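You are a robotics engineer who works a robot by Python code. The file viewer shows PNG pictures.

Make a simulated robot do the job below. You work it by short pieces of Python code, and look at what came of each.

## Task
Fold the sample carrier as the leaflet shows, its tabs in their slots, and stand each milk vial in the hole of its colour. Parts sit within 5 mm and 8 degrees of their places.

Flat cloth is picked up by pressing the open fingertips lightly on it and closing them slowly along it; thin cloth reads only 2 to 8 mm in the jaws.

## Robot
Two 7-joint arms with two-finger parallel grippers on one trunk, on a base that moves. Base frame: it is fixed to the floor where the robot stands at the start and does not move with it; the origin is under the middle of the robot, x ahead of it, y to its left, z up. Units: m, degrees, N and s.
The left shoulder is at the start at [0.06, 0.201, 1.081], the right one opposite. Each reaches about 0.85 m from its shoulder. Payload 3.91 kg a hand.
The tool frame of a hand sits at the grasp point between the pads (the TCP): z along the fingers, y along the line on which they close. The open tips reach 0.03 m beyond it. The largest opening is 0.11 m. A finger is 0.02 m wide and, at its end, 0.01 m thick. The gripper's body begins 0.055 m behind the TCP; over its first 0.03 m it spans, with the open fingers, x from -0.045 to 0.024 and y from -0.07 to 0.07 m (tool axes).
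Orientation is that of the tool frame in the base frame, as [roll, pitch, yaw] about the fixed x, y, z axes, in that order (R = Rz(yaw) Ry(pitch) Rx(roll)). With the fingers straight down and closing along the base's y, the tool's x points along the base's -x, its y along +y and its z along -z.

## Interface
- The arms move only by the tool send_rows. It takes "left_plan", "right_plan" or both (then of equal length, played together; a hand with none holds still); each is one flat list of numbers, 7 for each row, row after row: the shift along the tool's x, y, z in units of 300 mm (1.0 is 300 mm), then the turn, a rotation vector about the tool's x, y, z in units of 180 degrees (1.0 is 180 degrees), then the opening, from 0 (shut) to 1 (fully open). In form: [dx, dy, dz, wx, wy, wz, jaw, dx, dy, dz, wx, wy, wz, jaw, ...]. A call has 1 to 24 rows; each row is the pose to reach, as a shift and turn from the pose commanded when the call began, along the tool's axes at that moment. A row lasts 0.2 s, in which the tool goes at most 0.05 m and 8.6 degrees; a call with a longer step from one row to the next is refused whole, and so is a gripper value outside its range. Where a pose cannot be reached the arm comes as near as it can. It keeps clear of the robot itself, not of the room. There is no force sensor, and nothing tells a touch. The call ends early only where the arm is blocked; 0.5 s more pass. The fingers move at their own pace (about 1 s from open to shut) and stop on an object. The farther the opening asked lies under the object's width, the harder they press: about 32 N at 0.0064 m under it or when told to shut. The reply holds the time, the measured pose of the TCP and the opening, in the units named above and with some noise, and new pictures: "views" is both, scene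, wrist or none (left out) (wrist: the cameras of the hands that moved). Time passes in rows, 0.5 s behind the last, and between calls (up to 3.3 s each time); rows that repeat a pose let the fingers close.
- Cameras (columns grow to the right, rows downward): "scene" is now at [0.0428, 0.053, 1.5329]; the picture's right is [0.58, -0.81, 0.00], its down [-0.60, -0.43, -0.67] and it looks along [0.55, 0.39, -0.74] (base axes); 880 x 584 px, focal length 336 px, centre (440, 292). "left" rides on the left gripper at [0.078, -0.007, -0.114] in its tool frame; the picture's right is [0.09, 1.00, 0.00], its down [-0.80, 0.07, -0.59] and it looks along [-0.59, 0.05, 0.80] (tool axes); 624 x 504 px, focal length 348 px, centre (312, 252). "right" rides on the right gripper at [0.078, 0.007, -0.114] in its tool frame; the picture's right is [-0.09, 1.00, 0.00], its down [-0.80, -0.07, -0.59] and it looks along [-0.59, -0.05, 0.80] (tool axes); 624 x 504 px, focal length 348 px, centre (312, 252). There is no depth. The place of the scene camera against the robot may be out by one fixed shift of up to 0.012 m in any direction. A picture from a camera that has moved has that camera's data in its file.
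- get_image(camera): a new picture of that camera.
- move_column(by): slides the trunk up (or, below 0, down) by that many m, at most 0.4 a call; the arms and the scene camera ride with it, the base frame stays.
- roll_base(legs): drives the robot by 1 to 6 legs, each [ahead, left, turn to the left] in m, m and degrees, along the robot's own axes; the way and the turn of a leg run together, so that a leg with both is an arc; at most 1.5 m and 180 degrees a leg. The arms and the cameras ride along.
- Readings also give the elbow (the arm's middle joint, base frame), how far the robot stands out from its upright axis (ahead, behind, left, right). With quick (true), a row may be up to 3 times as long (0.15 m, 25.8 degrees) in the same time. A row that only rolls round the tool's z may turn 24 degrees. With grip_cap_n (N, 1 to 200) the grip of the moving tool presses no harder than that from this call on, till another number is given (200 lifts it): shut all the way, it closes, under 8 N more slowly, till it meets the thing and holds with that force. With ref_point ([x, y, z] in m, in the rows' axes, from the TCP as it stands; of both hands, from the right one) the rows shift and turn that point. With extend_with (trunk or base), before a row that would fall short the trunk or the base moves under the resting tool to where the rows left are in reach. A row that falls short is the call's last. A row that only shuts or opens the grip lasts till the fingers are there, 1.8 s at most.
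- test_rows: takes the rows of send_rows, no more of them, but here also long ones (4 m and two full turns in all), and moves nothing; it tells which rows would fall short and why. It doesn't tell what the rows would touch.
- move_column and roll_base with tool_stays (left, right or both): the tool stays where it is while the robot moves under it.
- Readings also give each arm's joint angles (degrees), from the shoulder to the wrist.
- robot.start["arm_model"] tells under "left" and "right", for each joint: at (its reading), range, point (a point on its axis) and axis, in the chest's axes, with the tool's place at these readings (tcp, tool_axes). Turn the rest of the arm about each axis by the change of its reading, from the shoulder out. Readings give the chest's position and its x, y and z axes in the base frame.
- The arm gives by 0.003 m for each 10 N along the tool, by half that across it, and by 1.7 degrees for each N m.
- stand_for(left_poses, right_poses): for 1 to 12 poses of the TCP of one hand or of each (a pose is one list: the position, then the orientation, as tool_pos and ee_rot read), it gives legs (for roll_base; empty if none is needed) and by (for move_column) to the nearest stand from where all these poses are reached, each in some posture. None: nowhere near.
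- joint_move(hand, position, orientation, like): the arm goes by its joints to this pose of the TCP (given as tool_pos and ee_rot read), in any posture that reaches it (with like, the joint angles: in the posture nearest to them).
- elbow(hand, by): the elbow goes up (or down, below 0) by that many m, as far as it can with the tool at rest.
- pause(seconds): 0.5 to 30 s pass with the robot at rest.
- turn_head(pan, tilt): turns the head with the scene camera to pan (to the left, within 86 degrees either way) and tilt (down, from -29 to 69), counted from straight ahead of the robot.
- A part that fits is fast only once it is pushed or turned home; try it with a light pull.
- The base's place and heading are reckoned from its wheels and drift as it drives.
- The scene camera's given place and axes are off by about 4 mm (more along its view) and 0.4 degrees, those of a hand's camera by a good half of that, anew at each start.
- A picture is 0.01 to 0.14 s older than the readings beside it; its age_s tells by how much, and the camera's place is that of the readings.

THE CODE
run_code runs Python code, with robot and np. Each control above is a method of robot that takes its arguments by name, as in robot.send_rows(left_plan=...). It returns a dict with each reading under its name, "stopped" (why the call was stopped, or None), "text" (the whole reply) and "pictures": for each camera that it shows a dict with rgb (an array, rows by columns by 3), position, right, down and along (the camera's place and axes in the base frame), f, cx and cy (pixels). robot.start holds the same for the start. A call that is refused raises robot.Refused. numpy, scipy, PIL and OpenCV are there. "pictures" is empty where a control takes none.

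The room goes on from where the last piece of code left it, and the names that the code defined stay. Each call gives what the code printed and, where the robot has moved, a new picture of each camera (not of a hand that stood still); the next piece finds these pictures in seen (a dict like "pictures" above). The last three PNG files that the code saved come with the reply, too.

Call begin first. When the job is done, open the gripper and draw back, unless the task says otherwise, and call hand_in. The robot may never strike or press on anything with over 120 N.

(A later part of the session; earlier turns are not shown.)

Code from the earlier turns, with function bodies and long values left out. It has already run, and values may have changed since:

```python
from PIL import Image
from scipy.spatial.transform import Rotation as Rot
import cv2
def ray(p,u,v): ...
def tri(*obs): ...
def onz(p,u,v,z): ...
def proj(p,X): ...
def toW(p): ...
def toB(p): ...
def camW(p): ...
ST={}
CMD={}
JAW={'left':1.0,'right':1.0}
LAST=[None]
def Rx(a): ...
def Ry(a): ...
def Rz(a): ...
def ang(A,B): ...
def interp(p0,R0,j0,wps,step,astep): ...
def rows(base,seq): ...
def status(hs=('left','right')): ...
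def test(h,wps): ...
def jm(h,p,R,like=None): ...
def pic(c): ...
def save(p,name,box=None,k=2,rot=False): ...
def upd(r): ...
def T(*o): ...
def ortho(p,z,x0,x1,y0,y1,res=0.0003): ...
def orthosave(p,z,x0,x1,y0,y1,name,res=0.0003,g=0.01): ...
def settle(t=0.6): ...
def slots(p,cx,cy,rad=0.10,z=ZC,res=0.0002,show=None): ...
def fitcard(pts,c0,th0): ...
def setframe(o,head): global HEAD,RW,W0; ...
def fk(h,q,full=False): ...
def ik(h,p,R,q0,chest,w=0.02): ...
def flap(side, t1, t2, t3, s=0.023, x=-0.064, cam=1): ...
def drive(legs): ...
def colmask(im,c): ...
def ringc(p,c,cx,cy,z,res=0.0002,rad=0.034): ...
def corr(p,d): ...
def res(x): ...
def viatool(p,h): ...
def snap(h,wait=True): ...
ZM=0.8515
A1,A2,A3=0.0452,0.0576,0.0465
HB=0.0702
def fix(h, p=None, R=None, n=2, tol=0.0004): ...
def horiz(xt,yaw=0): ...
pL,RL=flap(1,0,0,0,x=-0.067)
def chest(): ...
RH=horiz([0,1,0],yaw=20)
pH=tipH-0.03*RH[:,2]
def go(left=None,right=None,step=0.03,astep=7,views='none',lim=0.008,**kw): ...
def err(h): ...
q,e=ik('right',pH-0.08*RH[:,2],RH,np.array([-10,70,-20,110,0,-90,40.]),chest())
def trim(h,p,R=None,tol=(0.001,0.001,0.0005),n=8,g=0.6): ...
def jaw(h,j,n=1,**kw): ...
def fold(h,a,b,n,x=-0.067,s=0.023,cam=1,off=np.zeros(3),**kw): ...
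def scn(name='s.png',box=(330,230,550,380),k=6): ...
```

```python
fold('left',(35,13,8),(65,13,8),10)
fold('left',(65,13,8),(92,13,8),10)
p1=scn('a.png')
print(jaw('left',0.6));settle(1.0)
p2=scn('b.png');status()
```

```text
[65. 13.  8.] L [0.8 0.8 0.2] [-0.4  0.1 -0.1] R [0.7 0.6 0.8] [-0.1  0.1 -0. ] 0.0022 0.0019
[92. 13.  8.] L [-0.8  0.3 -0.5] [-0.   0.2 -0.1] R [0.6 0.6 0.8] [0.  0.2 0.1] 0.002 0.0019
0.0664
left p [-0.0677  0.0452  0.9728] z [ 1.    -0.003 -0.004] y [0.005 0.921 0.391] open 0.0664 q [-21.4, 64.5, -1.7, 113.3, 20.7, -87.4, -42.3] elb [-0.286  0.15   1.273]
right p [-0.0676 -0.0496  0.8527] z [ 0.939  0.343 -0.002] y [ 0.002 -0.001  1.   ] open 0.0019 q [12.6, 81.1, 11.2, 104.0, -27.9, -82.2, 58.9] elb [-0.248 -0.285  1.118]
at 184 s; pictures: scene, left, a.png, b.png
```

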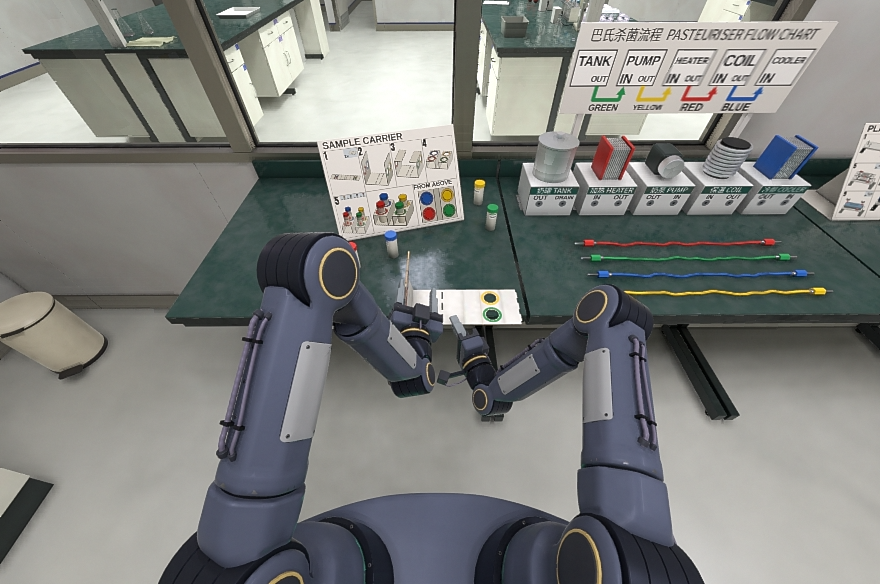

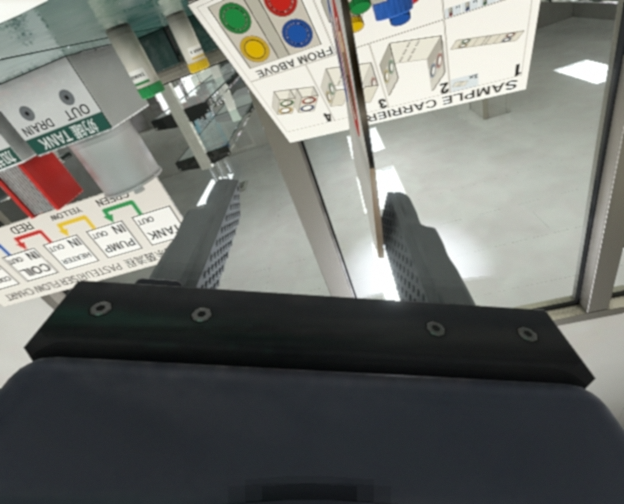

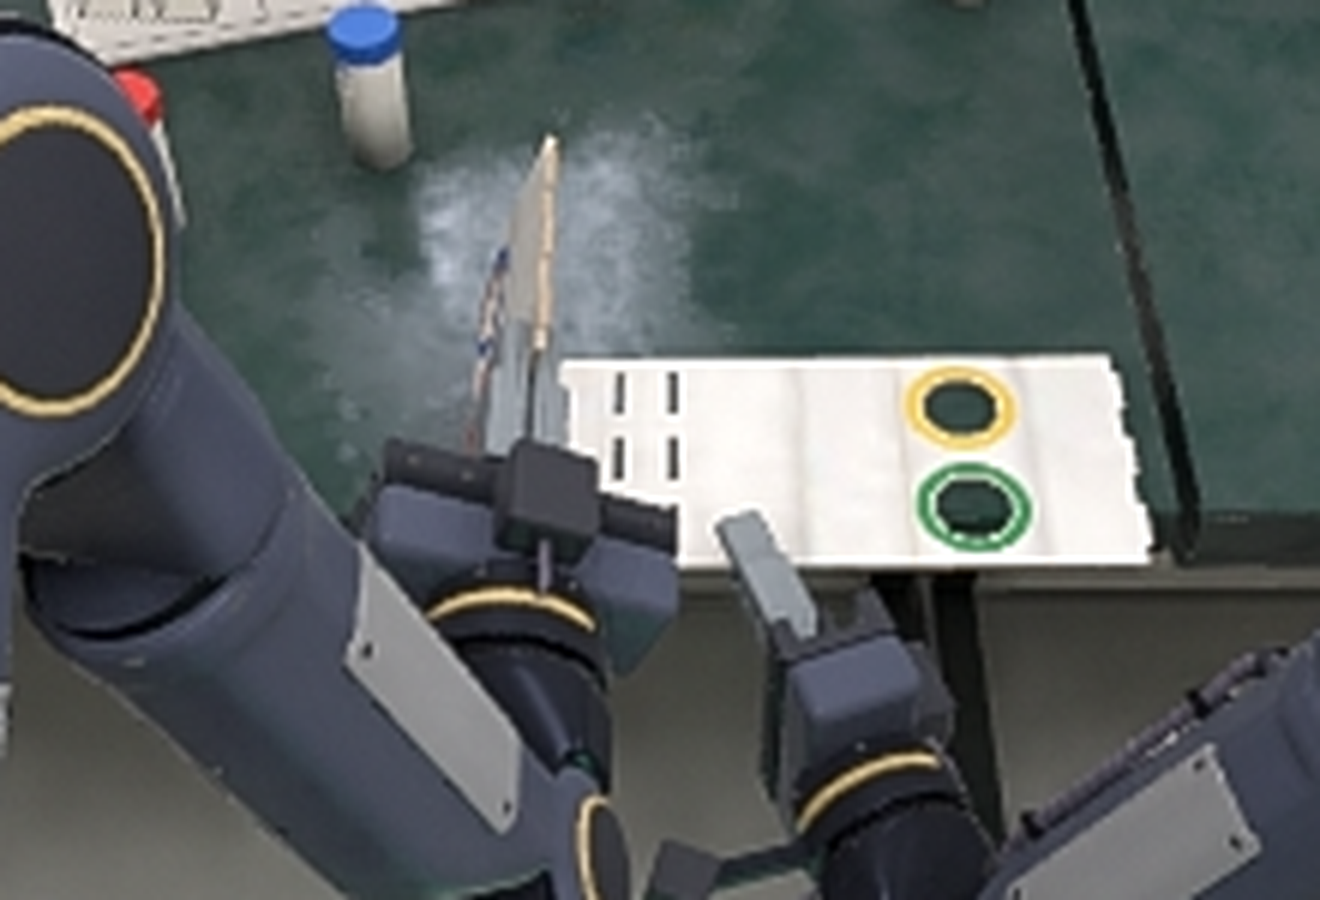

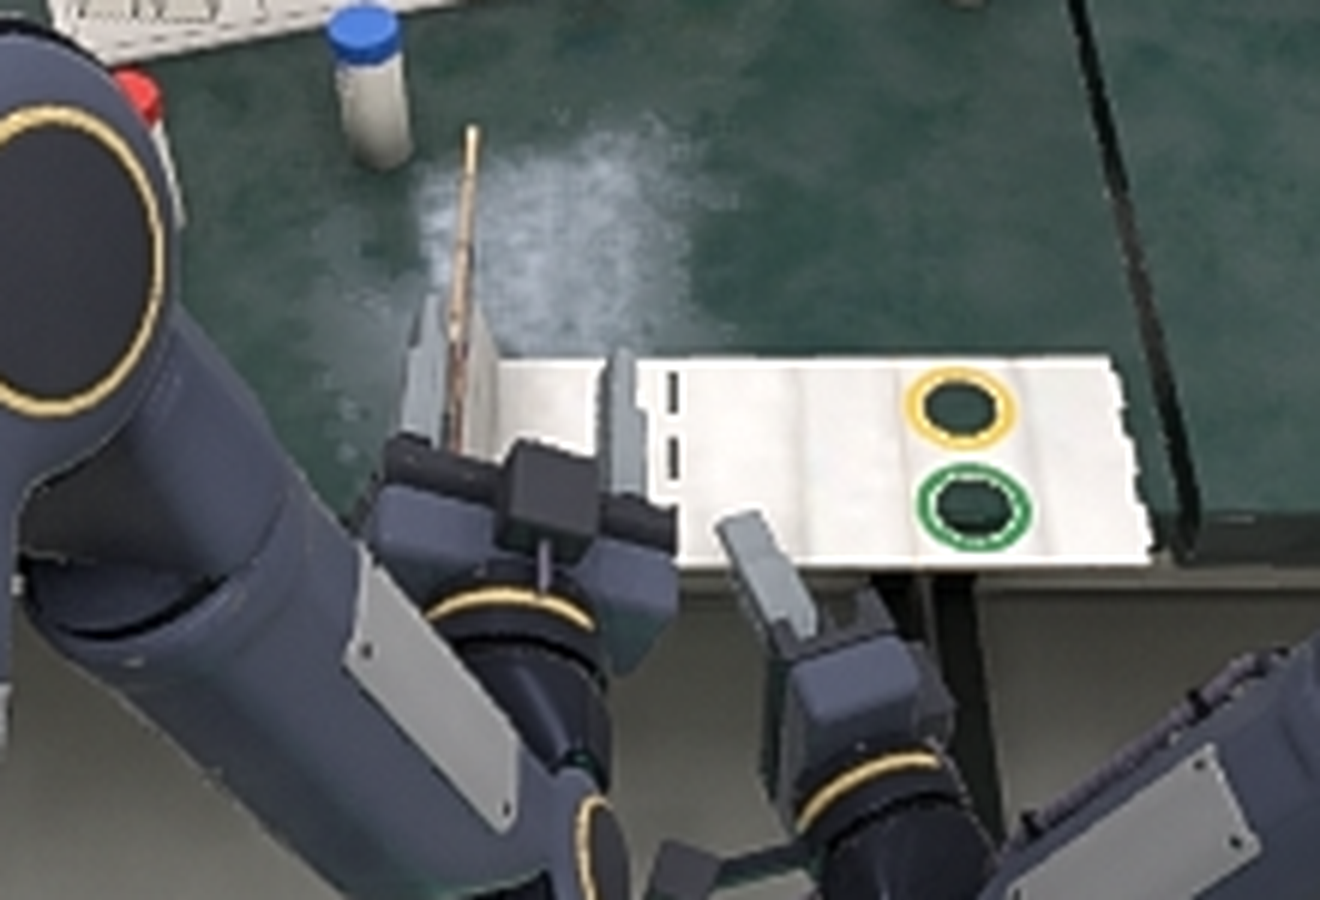

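```python
jaw('left',0.8)
go(left=(CMD['left'][0]+[-0.075,0,0],None),step=0.015)
RCD=horiz([0,0,-1])
go(left=([-0.15,0.10,0.92],RCD,1.0))
v=snap('left')
def front(p,name,x=-0.06,y0=-0.12,y1=0.12,z0=0.835,z1=1.01,res=0.0002,g=0.01,lines=None):
    zs=np.arange(z1,z0,-res);ys=np.arange(y1,y0,-res);Zz,Y=np.meshgrid(zs,ys,indexing='ij')
    uv=proj(p,np.stack([np.full(Y.size,x),Y.ravel(),Zz.ravel()],1)).reshape(*Y.shape,2).astype(np.float32)
    im=cv2.remap(p['rgb'],uv[...,0]-0.5,uv[...,1]-0.5,cv2.INTER_CUBIC).copy()
    for z in np.arange(np.ceil(z0/g)*g,z1,g):
        i=int(round((z1-z)/res));cv2.line(im,(0,i),(12,i),(255,255,0),1);cv2.putText(im,'%.0f'%(z*1000),(14,i+4),0,0.4,(255,255,0),1)
    for y in np.arange(np.ceil(y0/g)*g,y1,g):
        j=int(round((y1-y)/res));cv2.line(im,(j,0),(j,12),(255,255,0),1);cv2.putText(im,'%.0f'%(y*1000),(j-12,24),0,0.4,(255,255,0),1)
    for L in (lines or []):
        for y,z in L: cv2.circle(im,(int(round((y1-y)/res)),int(round((z1-z)/res))),4,(255,0,255),1)
    Image.fromarray(im).save(name)
def chain(side,t1,t2,t3):
    a=np.radians([t1,t1+t2,t1+t2+t3]);L=np.array([A1,A2,A3])
    return np.stack([side*(HB+np.r_[0,np.cumsum(L*np.cos(a))]),ZM+np.r_[0,np.cumsum(L*np.sin(a))]],1)
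front(v,'a.png',y0=-0.06,y1=0.16,lines=[chain(1,84,9,5)])
```

```text
at 187 s; pictures: scene, left, a.png
```

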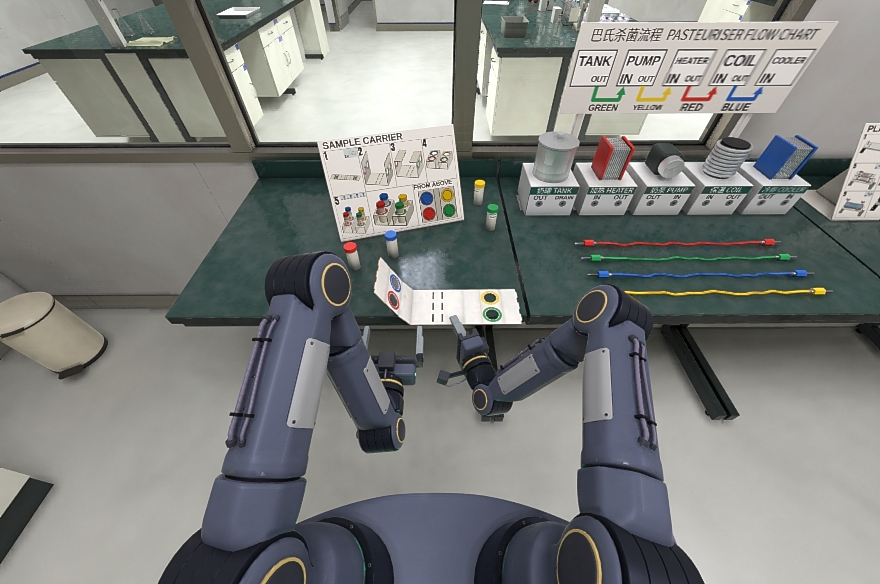

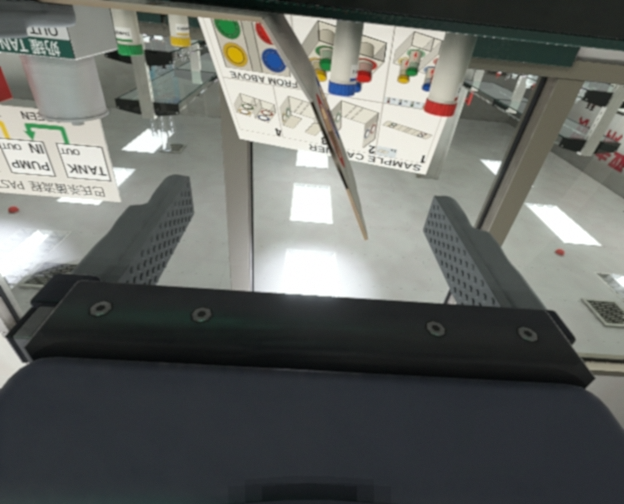

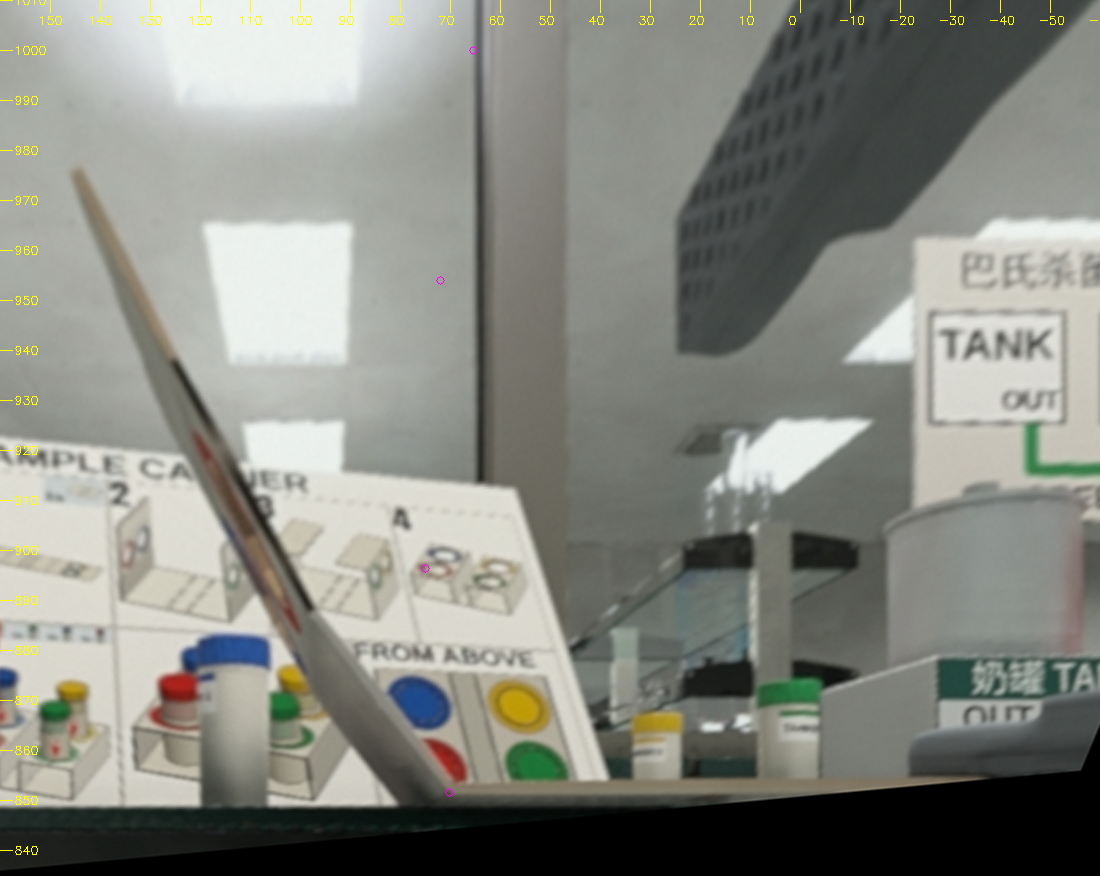

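```python
def panel(side,k,t,s,x=-0.067,cam=1):
    a=np.radians(np.cumsum(t))[:k];L=np.array([A1,A2,A3])[:k].copy();L[-1]=s
    y=HB+L@np.cos(a);z=ZM+L@np.sin(a)
    xt=-cam*np.array([0,side*np.cos(a[-1]),np.sin(a[-1])]);zt=np.array([1.,0,0])
    return np.array([x,side*y,z]),np.stack([xt,np.cross(zt,xt),zt],1)
def bend(h,k,a,b,n,s,x=-0.067,cam=1,off=np.zeros(3),**kw):
    side=1 if h=='left' else -1;a=np.array(a,float);b=np.array(b,float);w=[]
    for i in range(1,n+1):
        p,R=panel(side,k,a+(b-a)*i/n,s,x=x,cam=cam);w.append((p+off,R))
    r=go(**{h:w},**kw);print(b,'L',*err('left'),'R',*err('right'),r['left_opening'],r['right_opening'])
p,R=panel(1,1,[52.6,0,0],0.028);p=p+[0,0,0.0005]
test('left',[(p+[-0.06,0,0],R),(p,R),panel(1,1,[90,0,0],0.028),panel(1,1,[130,0,0],0.028)])
go(left=(p+[-0.06,0,0],R,0.2))
go(left=(p,R),step=0.012);trim('left',p,R,tol=(0.001,0.0008,0.0008));scn()
```

```text
every row is in reach
trim left 0 [-0.3 -0.3  0.5] 0.41
at 191 s; pictures: scene, left, s.png
```

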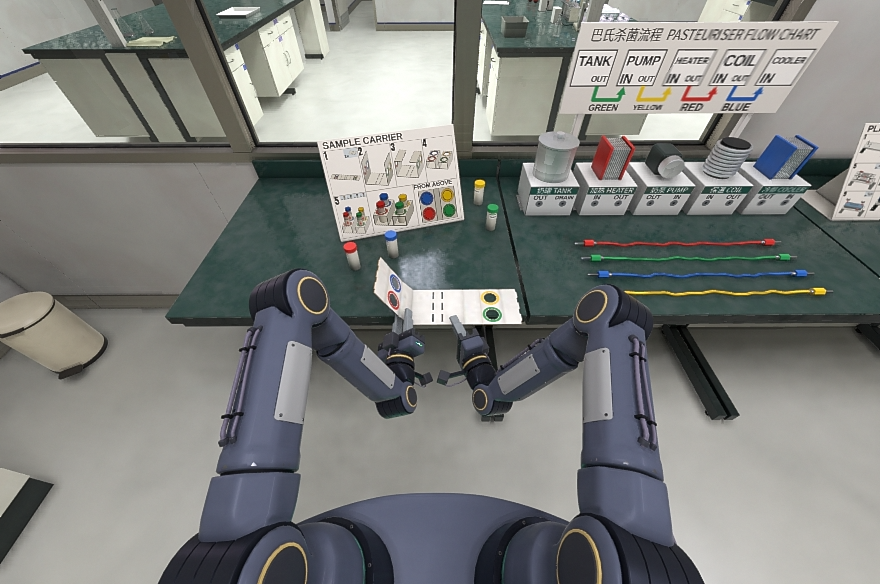

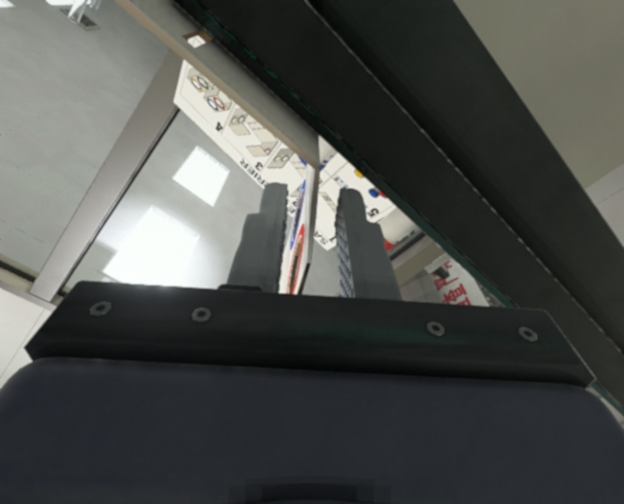

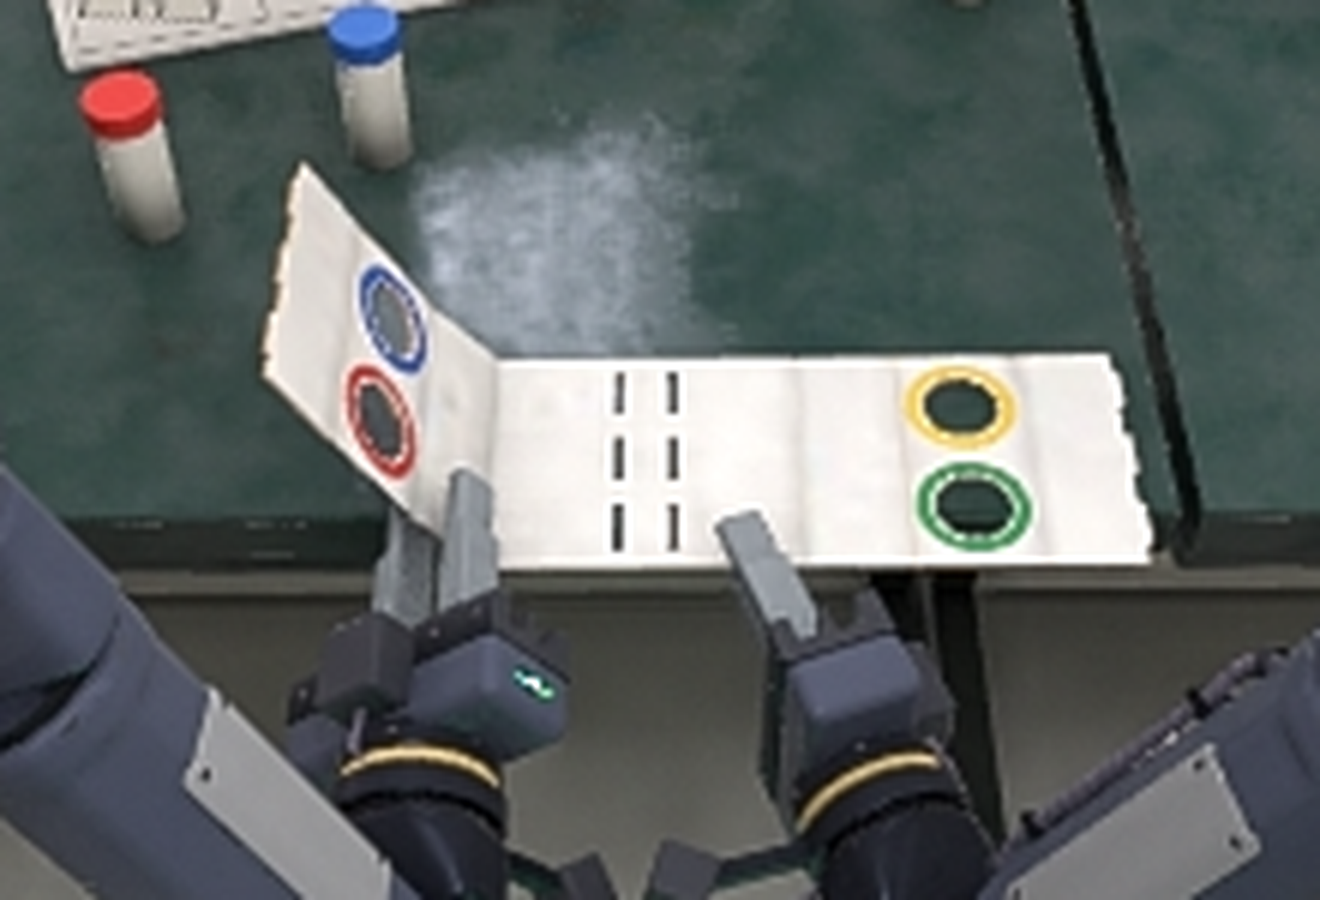

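```python
jaw('left',0.055);off=np.array([0,0,0.0005])
bend('left',1,[52.6,0,0],[95,0,0],10,0.028,off=off)
bend('left',1,[95,0,0],[124,0,0],10,0.028,off=off)
settle(1.0);scn('a.png')
bend('left',1,[124,0,0],[85,0,0],10,0.028,off=off)
jaw('left',0.3)
go(left=(CMD['left'][0]+[-0.07,0,0],None),step=0.015)
go(left=([-0.15,0.10,0.92],RCD,1.0))
v=snap('left');front(v,'b.png',y0=-0.06,y1=0.16,lines=[chain(1,90,0,0)])
```

```text
[95.  0.  0.] L [ 0.7 -0.3 -0.3] [-0.   0.1  0.2] R [0.7 0.5 0.8] [-0.2  0.2 -0.2] 0.0075 0.0019
[124.   0.   0.] L [-0.3  0.3 -0.7] [-0.   0.1  0.1] R [0.8 0.3 0.8] [-0.   0.1 -0.2] 0.0075 0.0019
[85.  0.  0.] L [-1.6  0.1 -0.5] [-0.2  0.1  0.2] R [0.5 0.8 0.9] [ 0.  -0.   0.1] 0.0071 0.0019
at 205 s; pictures: scene, left, a.png, b.png
```

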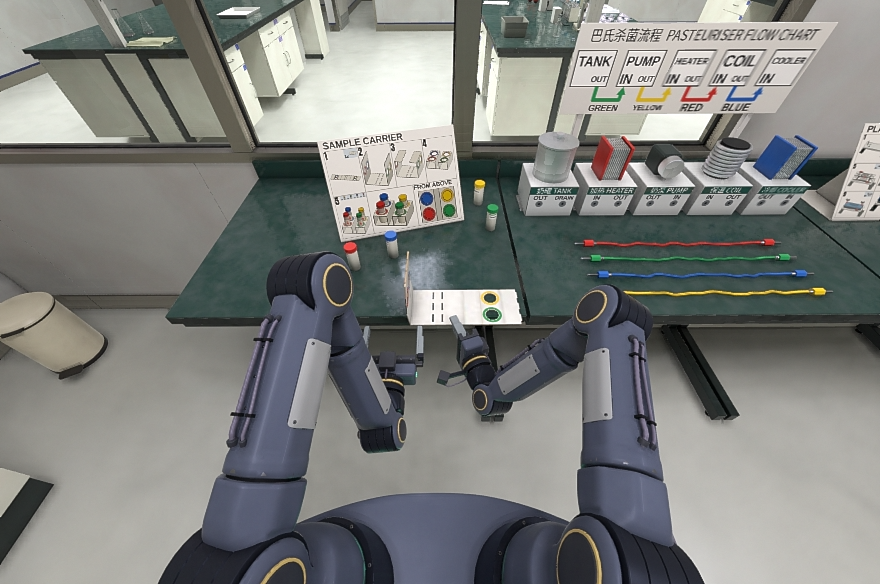

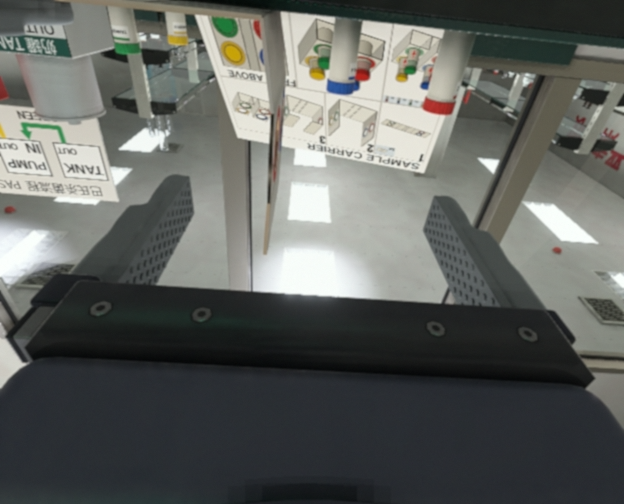

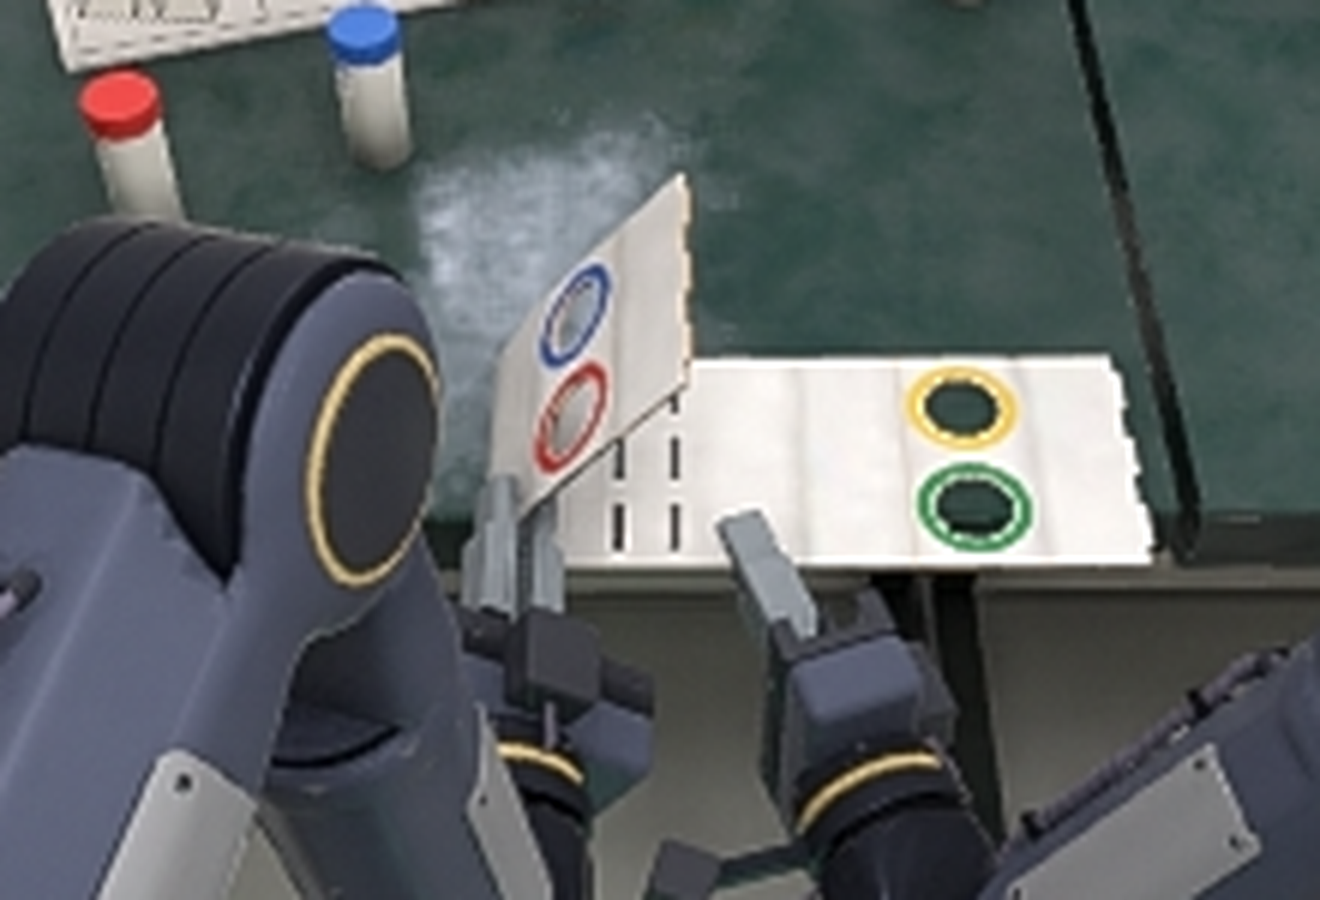

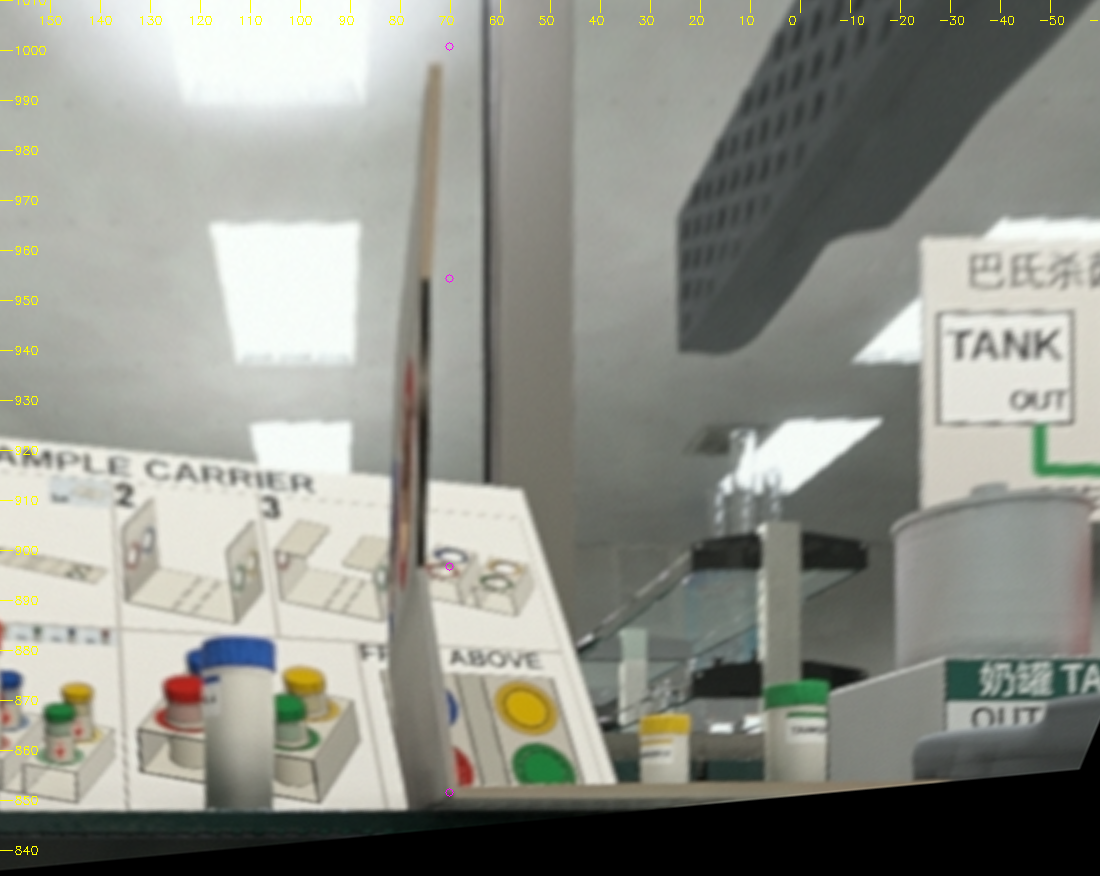

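```python
def holdpose(side,yaw=42,tip=(-0.044,0.030)):
    R=horiz([0,-side,0],yaw=-side*yaw);t=np.array([tip[0],side*tip[1],ZM+0.0003]);return t-0.03*R[:,2],R
jaw('right',0.3);go(right=(CMD['right'][0]-0.06*RH[:,2],None),step=0.015)
pw,Rw=panel(-1,1,[0,0,0],0.028)
go(right=(pw+[-0.07,-0.02,0],Rw))
pHl,RHl=holdpose(1)
pre=pHl+[-0.05,0.02,0]
test('left',[([-0.15,0.12,0.88],RCD),(pre,RHl),(pHl,RHl)])
go(left=[([-0.15,0.12,0.88],RCD,0.25),(pre,RHl)]);status()
```

```text
every row is in reach
left p [-0.1152  0.0711  0.8519] z [ 0.74  -0.672  0.002] y [-0.003 -0.006 -1.   ] open 0.0269 q [18.5, 75.6, 2.6, 106.6, -57.4, -76.0, 71.9] elb [-0.259  0.332  1.139]
right p [-0.137  -0.1177  0.8517] z [ 1.     0.006 -0.005] y [0.005 0.    1.   ] open 0.0332 q [19.7, 85.5, 14.5, 116.6, -19.0, -106.0, 49.3] elb [-0.259 -0.315  1.08 ]
at 213 s; pictures: scene, right, left
```

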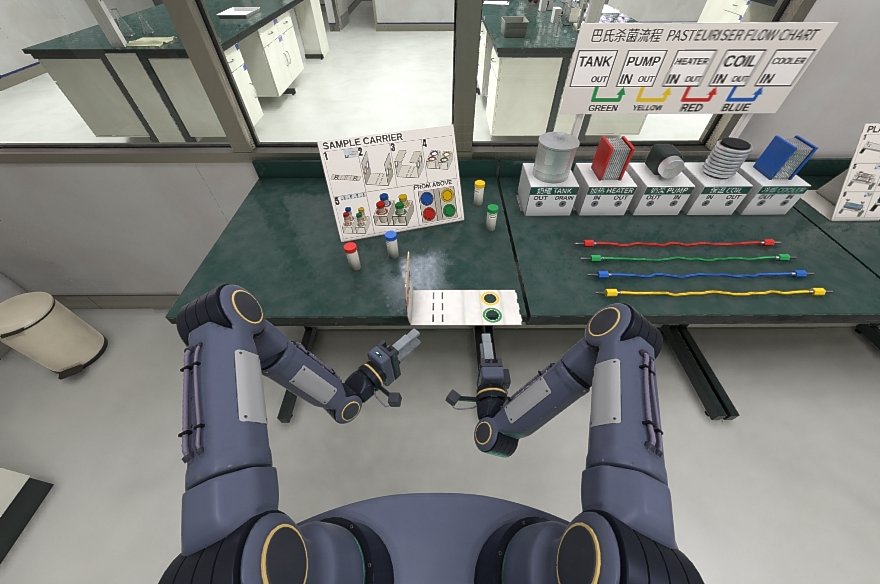

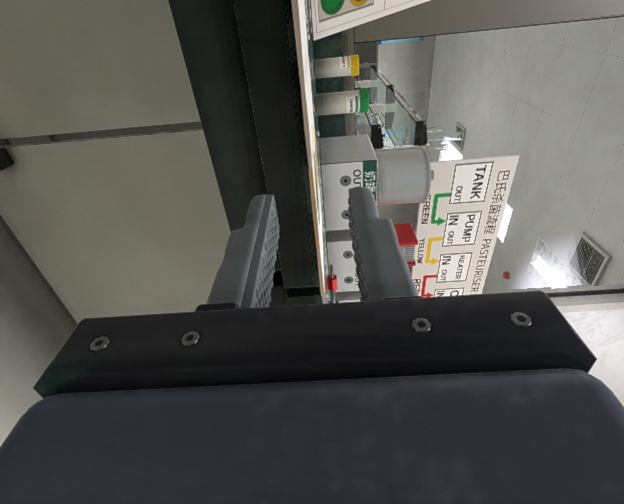

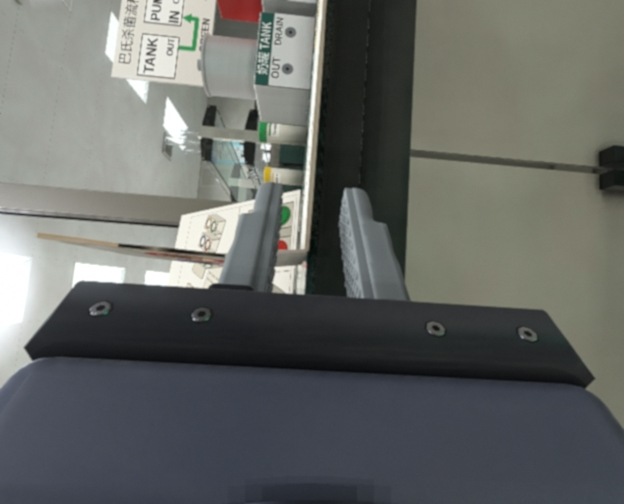

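```python
go(left=(pHl,RHl),right=(pw,Rw),step=0.012)
trim('left',pHl,RHl);trim('right',pw+[0,0,0.0005],Rw)
print(jaw('left',0.0,grip_cap_n=25));print(jaw('right',0.055));settle();print(err('left'))
test('right',[panel(-1,1,[t,0,0],0.028) for t in(30,60,90,128)])
bend('right',1,[0,0,0],[45,0,0],12,0.028,off=off);scn()
```

```text
trim left 2 [-0.4  0.2  0.5] 0.3
trim right 1 [ 0.8  0.5 -0.5] 0.33
0.002
0.0061
(array([-0.6,  0.8, -1. ]), array([-0.2,  0.2, -0.2]))
every row is in reach
[45.  0.  0.] L [-0.2  1.3  0.1] [-0.7  0.1 -0.2] R [ 0.7  0.2 -0.2] [ 0.3  0.2 -0.3] 0.0021 0.0069
at 223 s; pictures: scene, right, left, s.png
```

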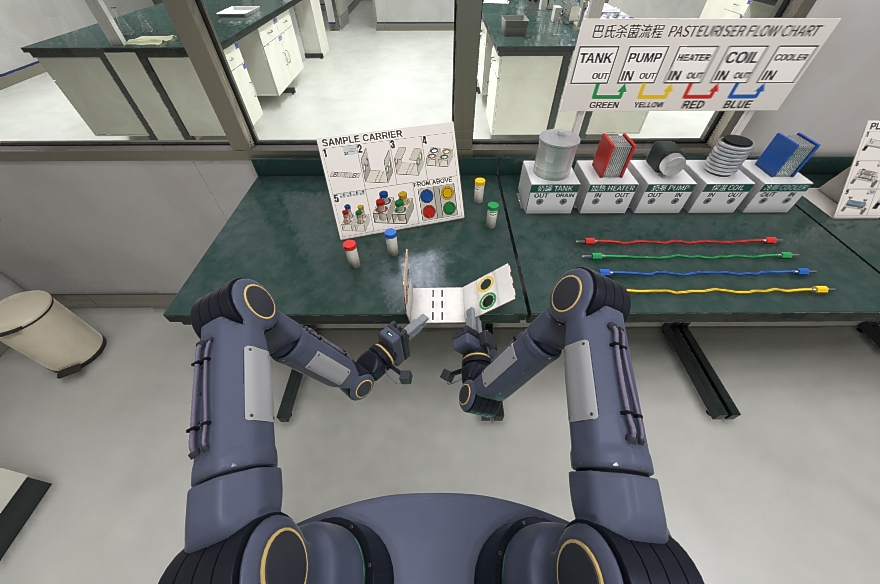

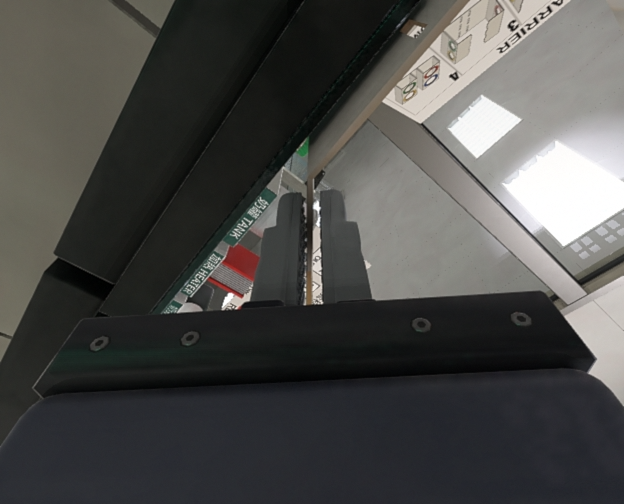

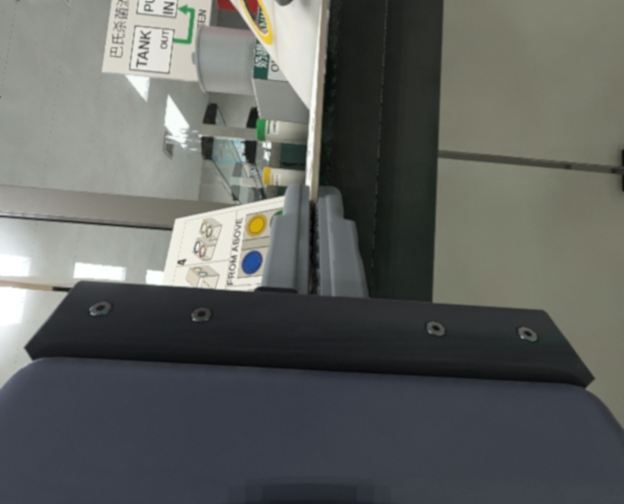

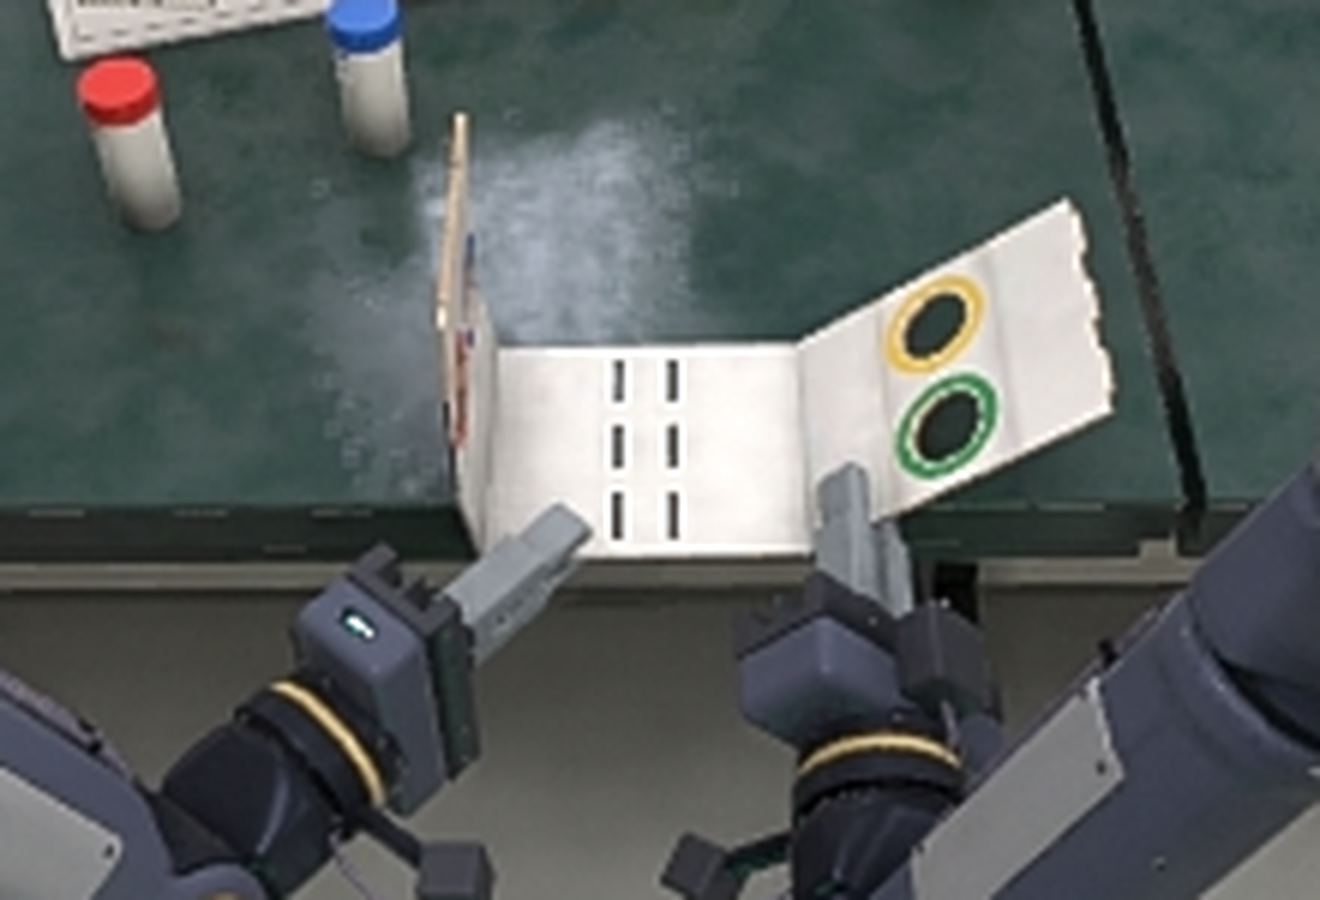

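```python
bend('right',1,[45,0,0],[95,0,0],12,0.028,off=off)
bend('right',1,[95,0,0],[127,0,0],10,0.028,off=off)
settle(1.0)
bend('right',1,[127,0,0],[86,0,0],10,0.028,off=off)
jaw('right',0.3)
go(right=(CMD['right'][0]+[-0.07,0,0],None),step=0.015)
go(right=([-0.15,-0.06,0.92],RCD,1.0))
v=snap('right');front(v,'b.png',y0=-0.14,y1=0.12,lines=[chain(1,90,0,0),chain(-1,90,0,0)])
```

```text
[95.  0.  0.] L [-0.2  1.2  0.4] [-0.5  0.3 -0.2] R [ 0.2 -0.9  1.3] [ 0.1  0.2 -0.1] 0.0021 0.0065
[127.   0.   0.] L [-0.2  1.7  0.2] [-0.3  0.2 -0. ] R [ 0.8 -0.2  0. ] [ 0.3  0.2 -0.2] 0.0021 0.0069
[86.  0.  0.] L [0.1 0.8 0.4] [-0.2  0.2 -0.1] R [1.4 0.9 0.6] [ 0.3 -0.1 -0.2] 0.0021 0.0062
at 236 s; pictures: scene, right, b.png
```

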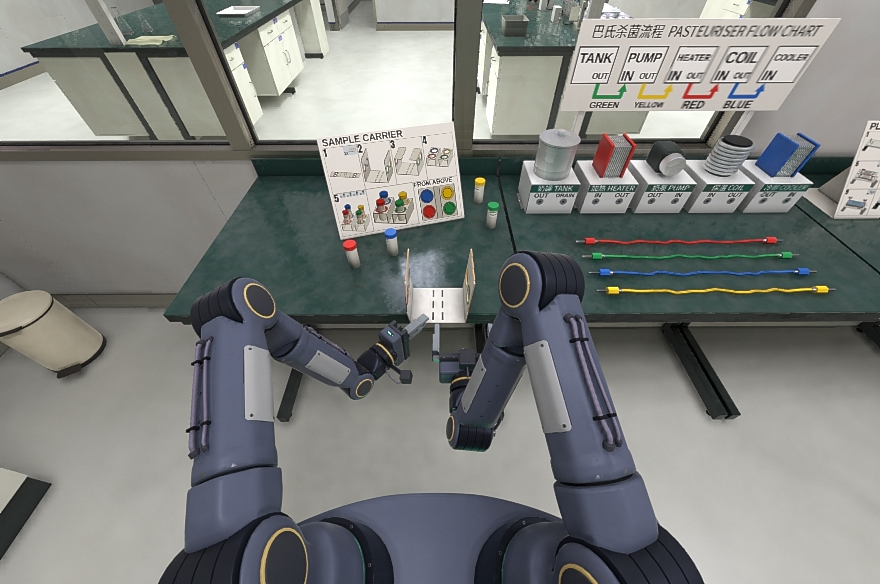

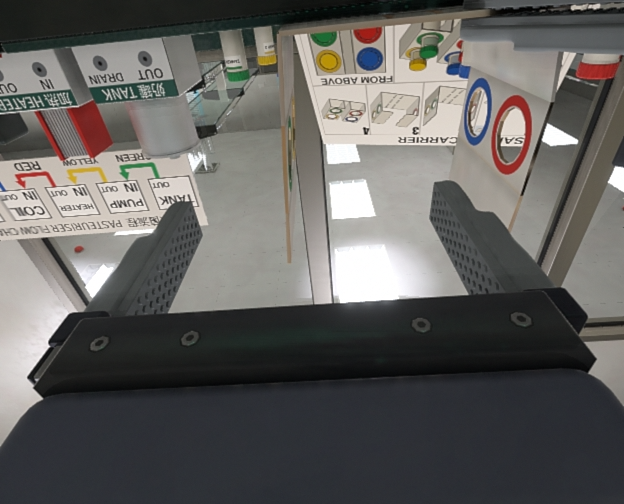

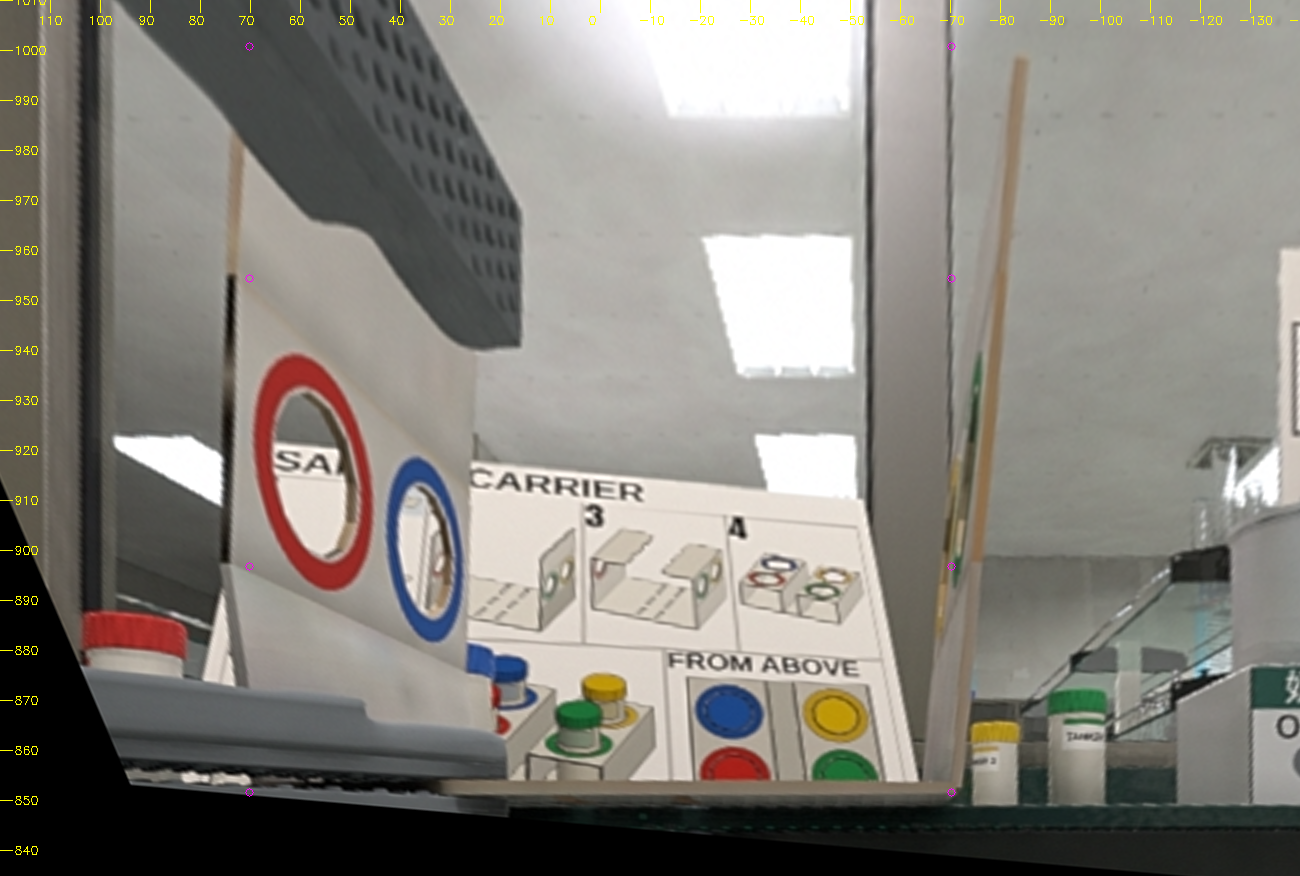

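```python
offR=np.array([0,-0.0007,0.0006])
tR=[84.6,0.4,0]
p,R=panel(-1,3,tR,0.024);p=p+offR;print(p)
test('right',[(p+[-0.06,0,0],R),(p,R)]+[panel(-1,3,t,0.024) for t in([86,14,30],[86,14,70],[86,14,105])])
go(right=(p+[-0.06,0,0],R,0.22))
go(right=(p,R),step=0.012);trim('right',p,R,tol=(0.001,0.0008,0.0008))
```

```text
[-0.067  -0.0823  0.9784]
every row is in reach
trim right 1 [-0.2 -0.5 -0.2] 0.23
at 239 s; pictures: scene, right
```

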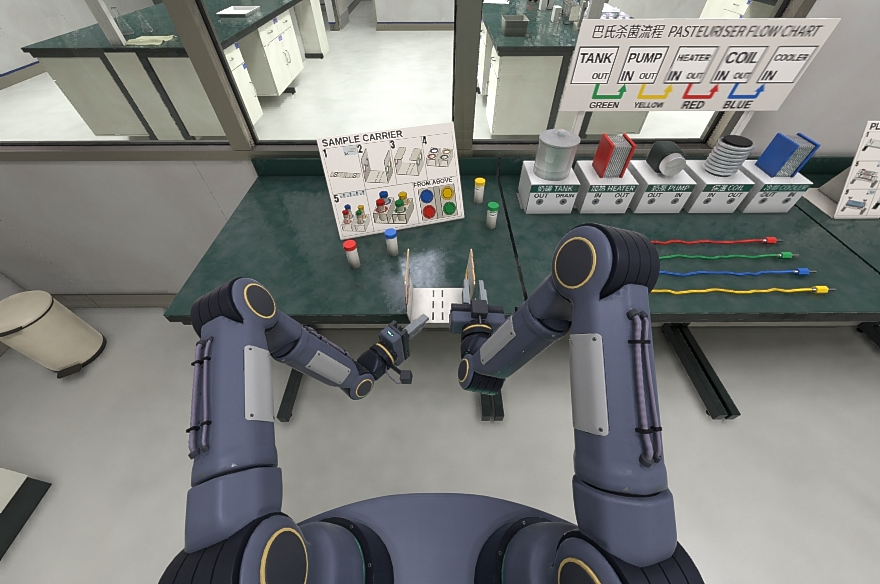

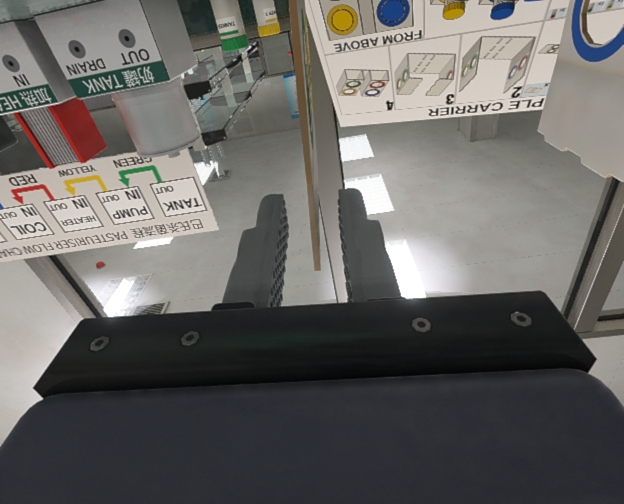

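```python
print(jaw('right',0.0,grip_cap_n=18))
bend('right',3,tR,[84,16,30],10,0.024,off=offR+[0,0,0.0007])
v=snap('right');front(v,'a.png',y0=-0.14,y1=0.04,lines=[chain(-1,84,16,30)])
bend('right',3,[84,16,30],[84,18,70],10,0.024,off=offR);scn()
```

```text
0.0021
[84. 16. 30.] L [ 0.6  0.4 -0.3] [-0.2  0.2 -0.1] R [ 1.1 -0.8  1.2] [0.1 0.1 0.1] 0.0021 0.002
[84. 18. 70.] L [ 0.7  0.7 -0.3] [-0.1  0.2 -0. ] R [ 0.8 -0.5  2. ] [0.4 0.2 0.1] 0.0021 0.002
at 247 s; pictures: scene, right, a.png, s.png
```

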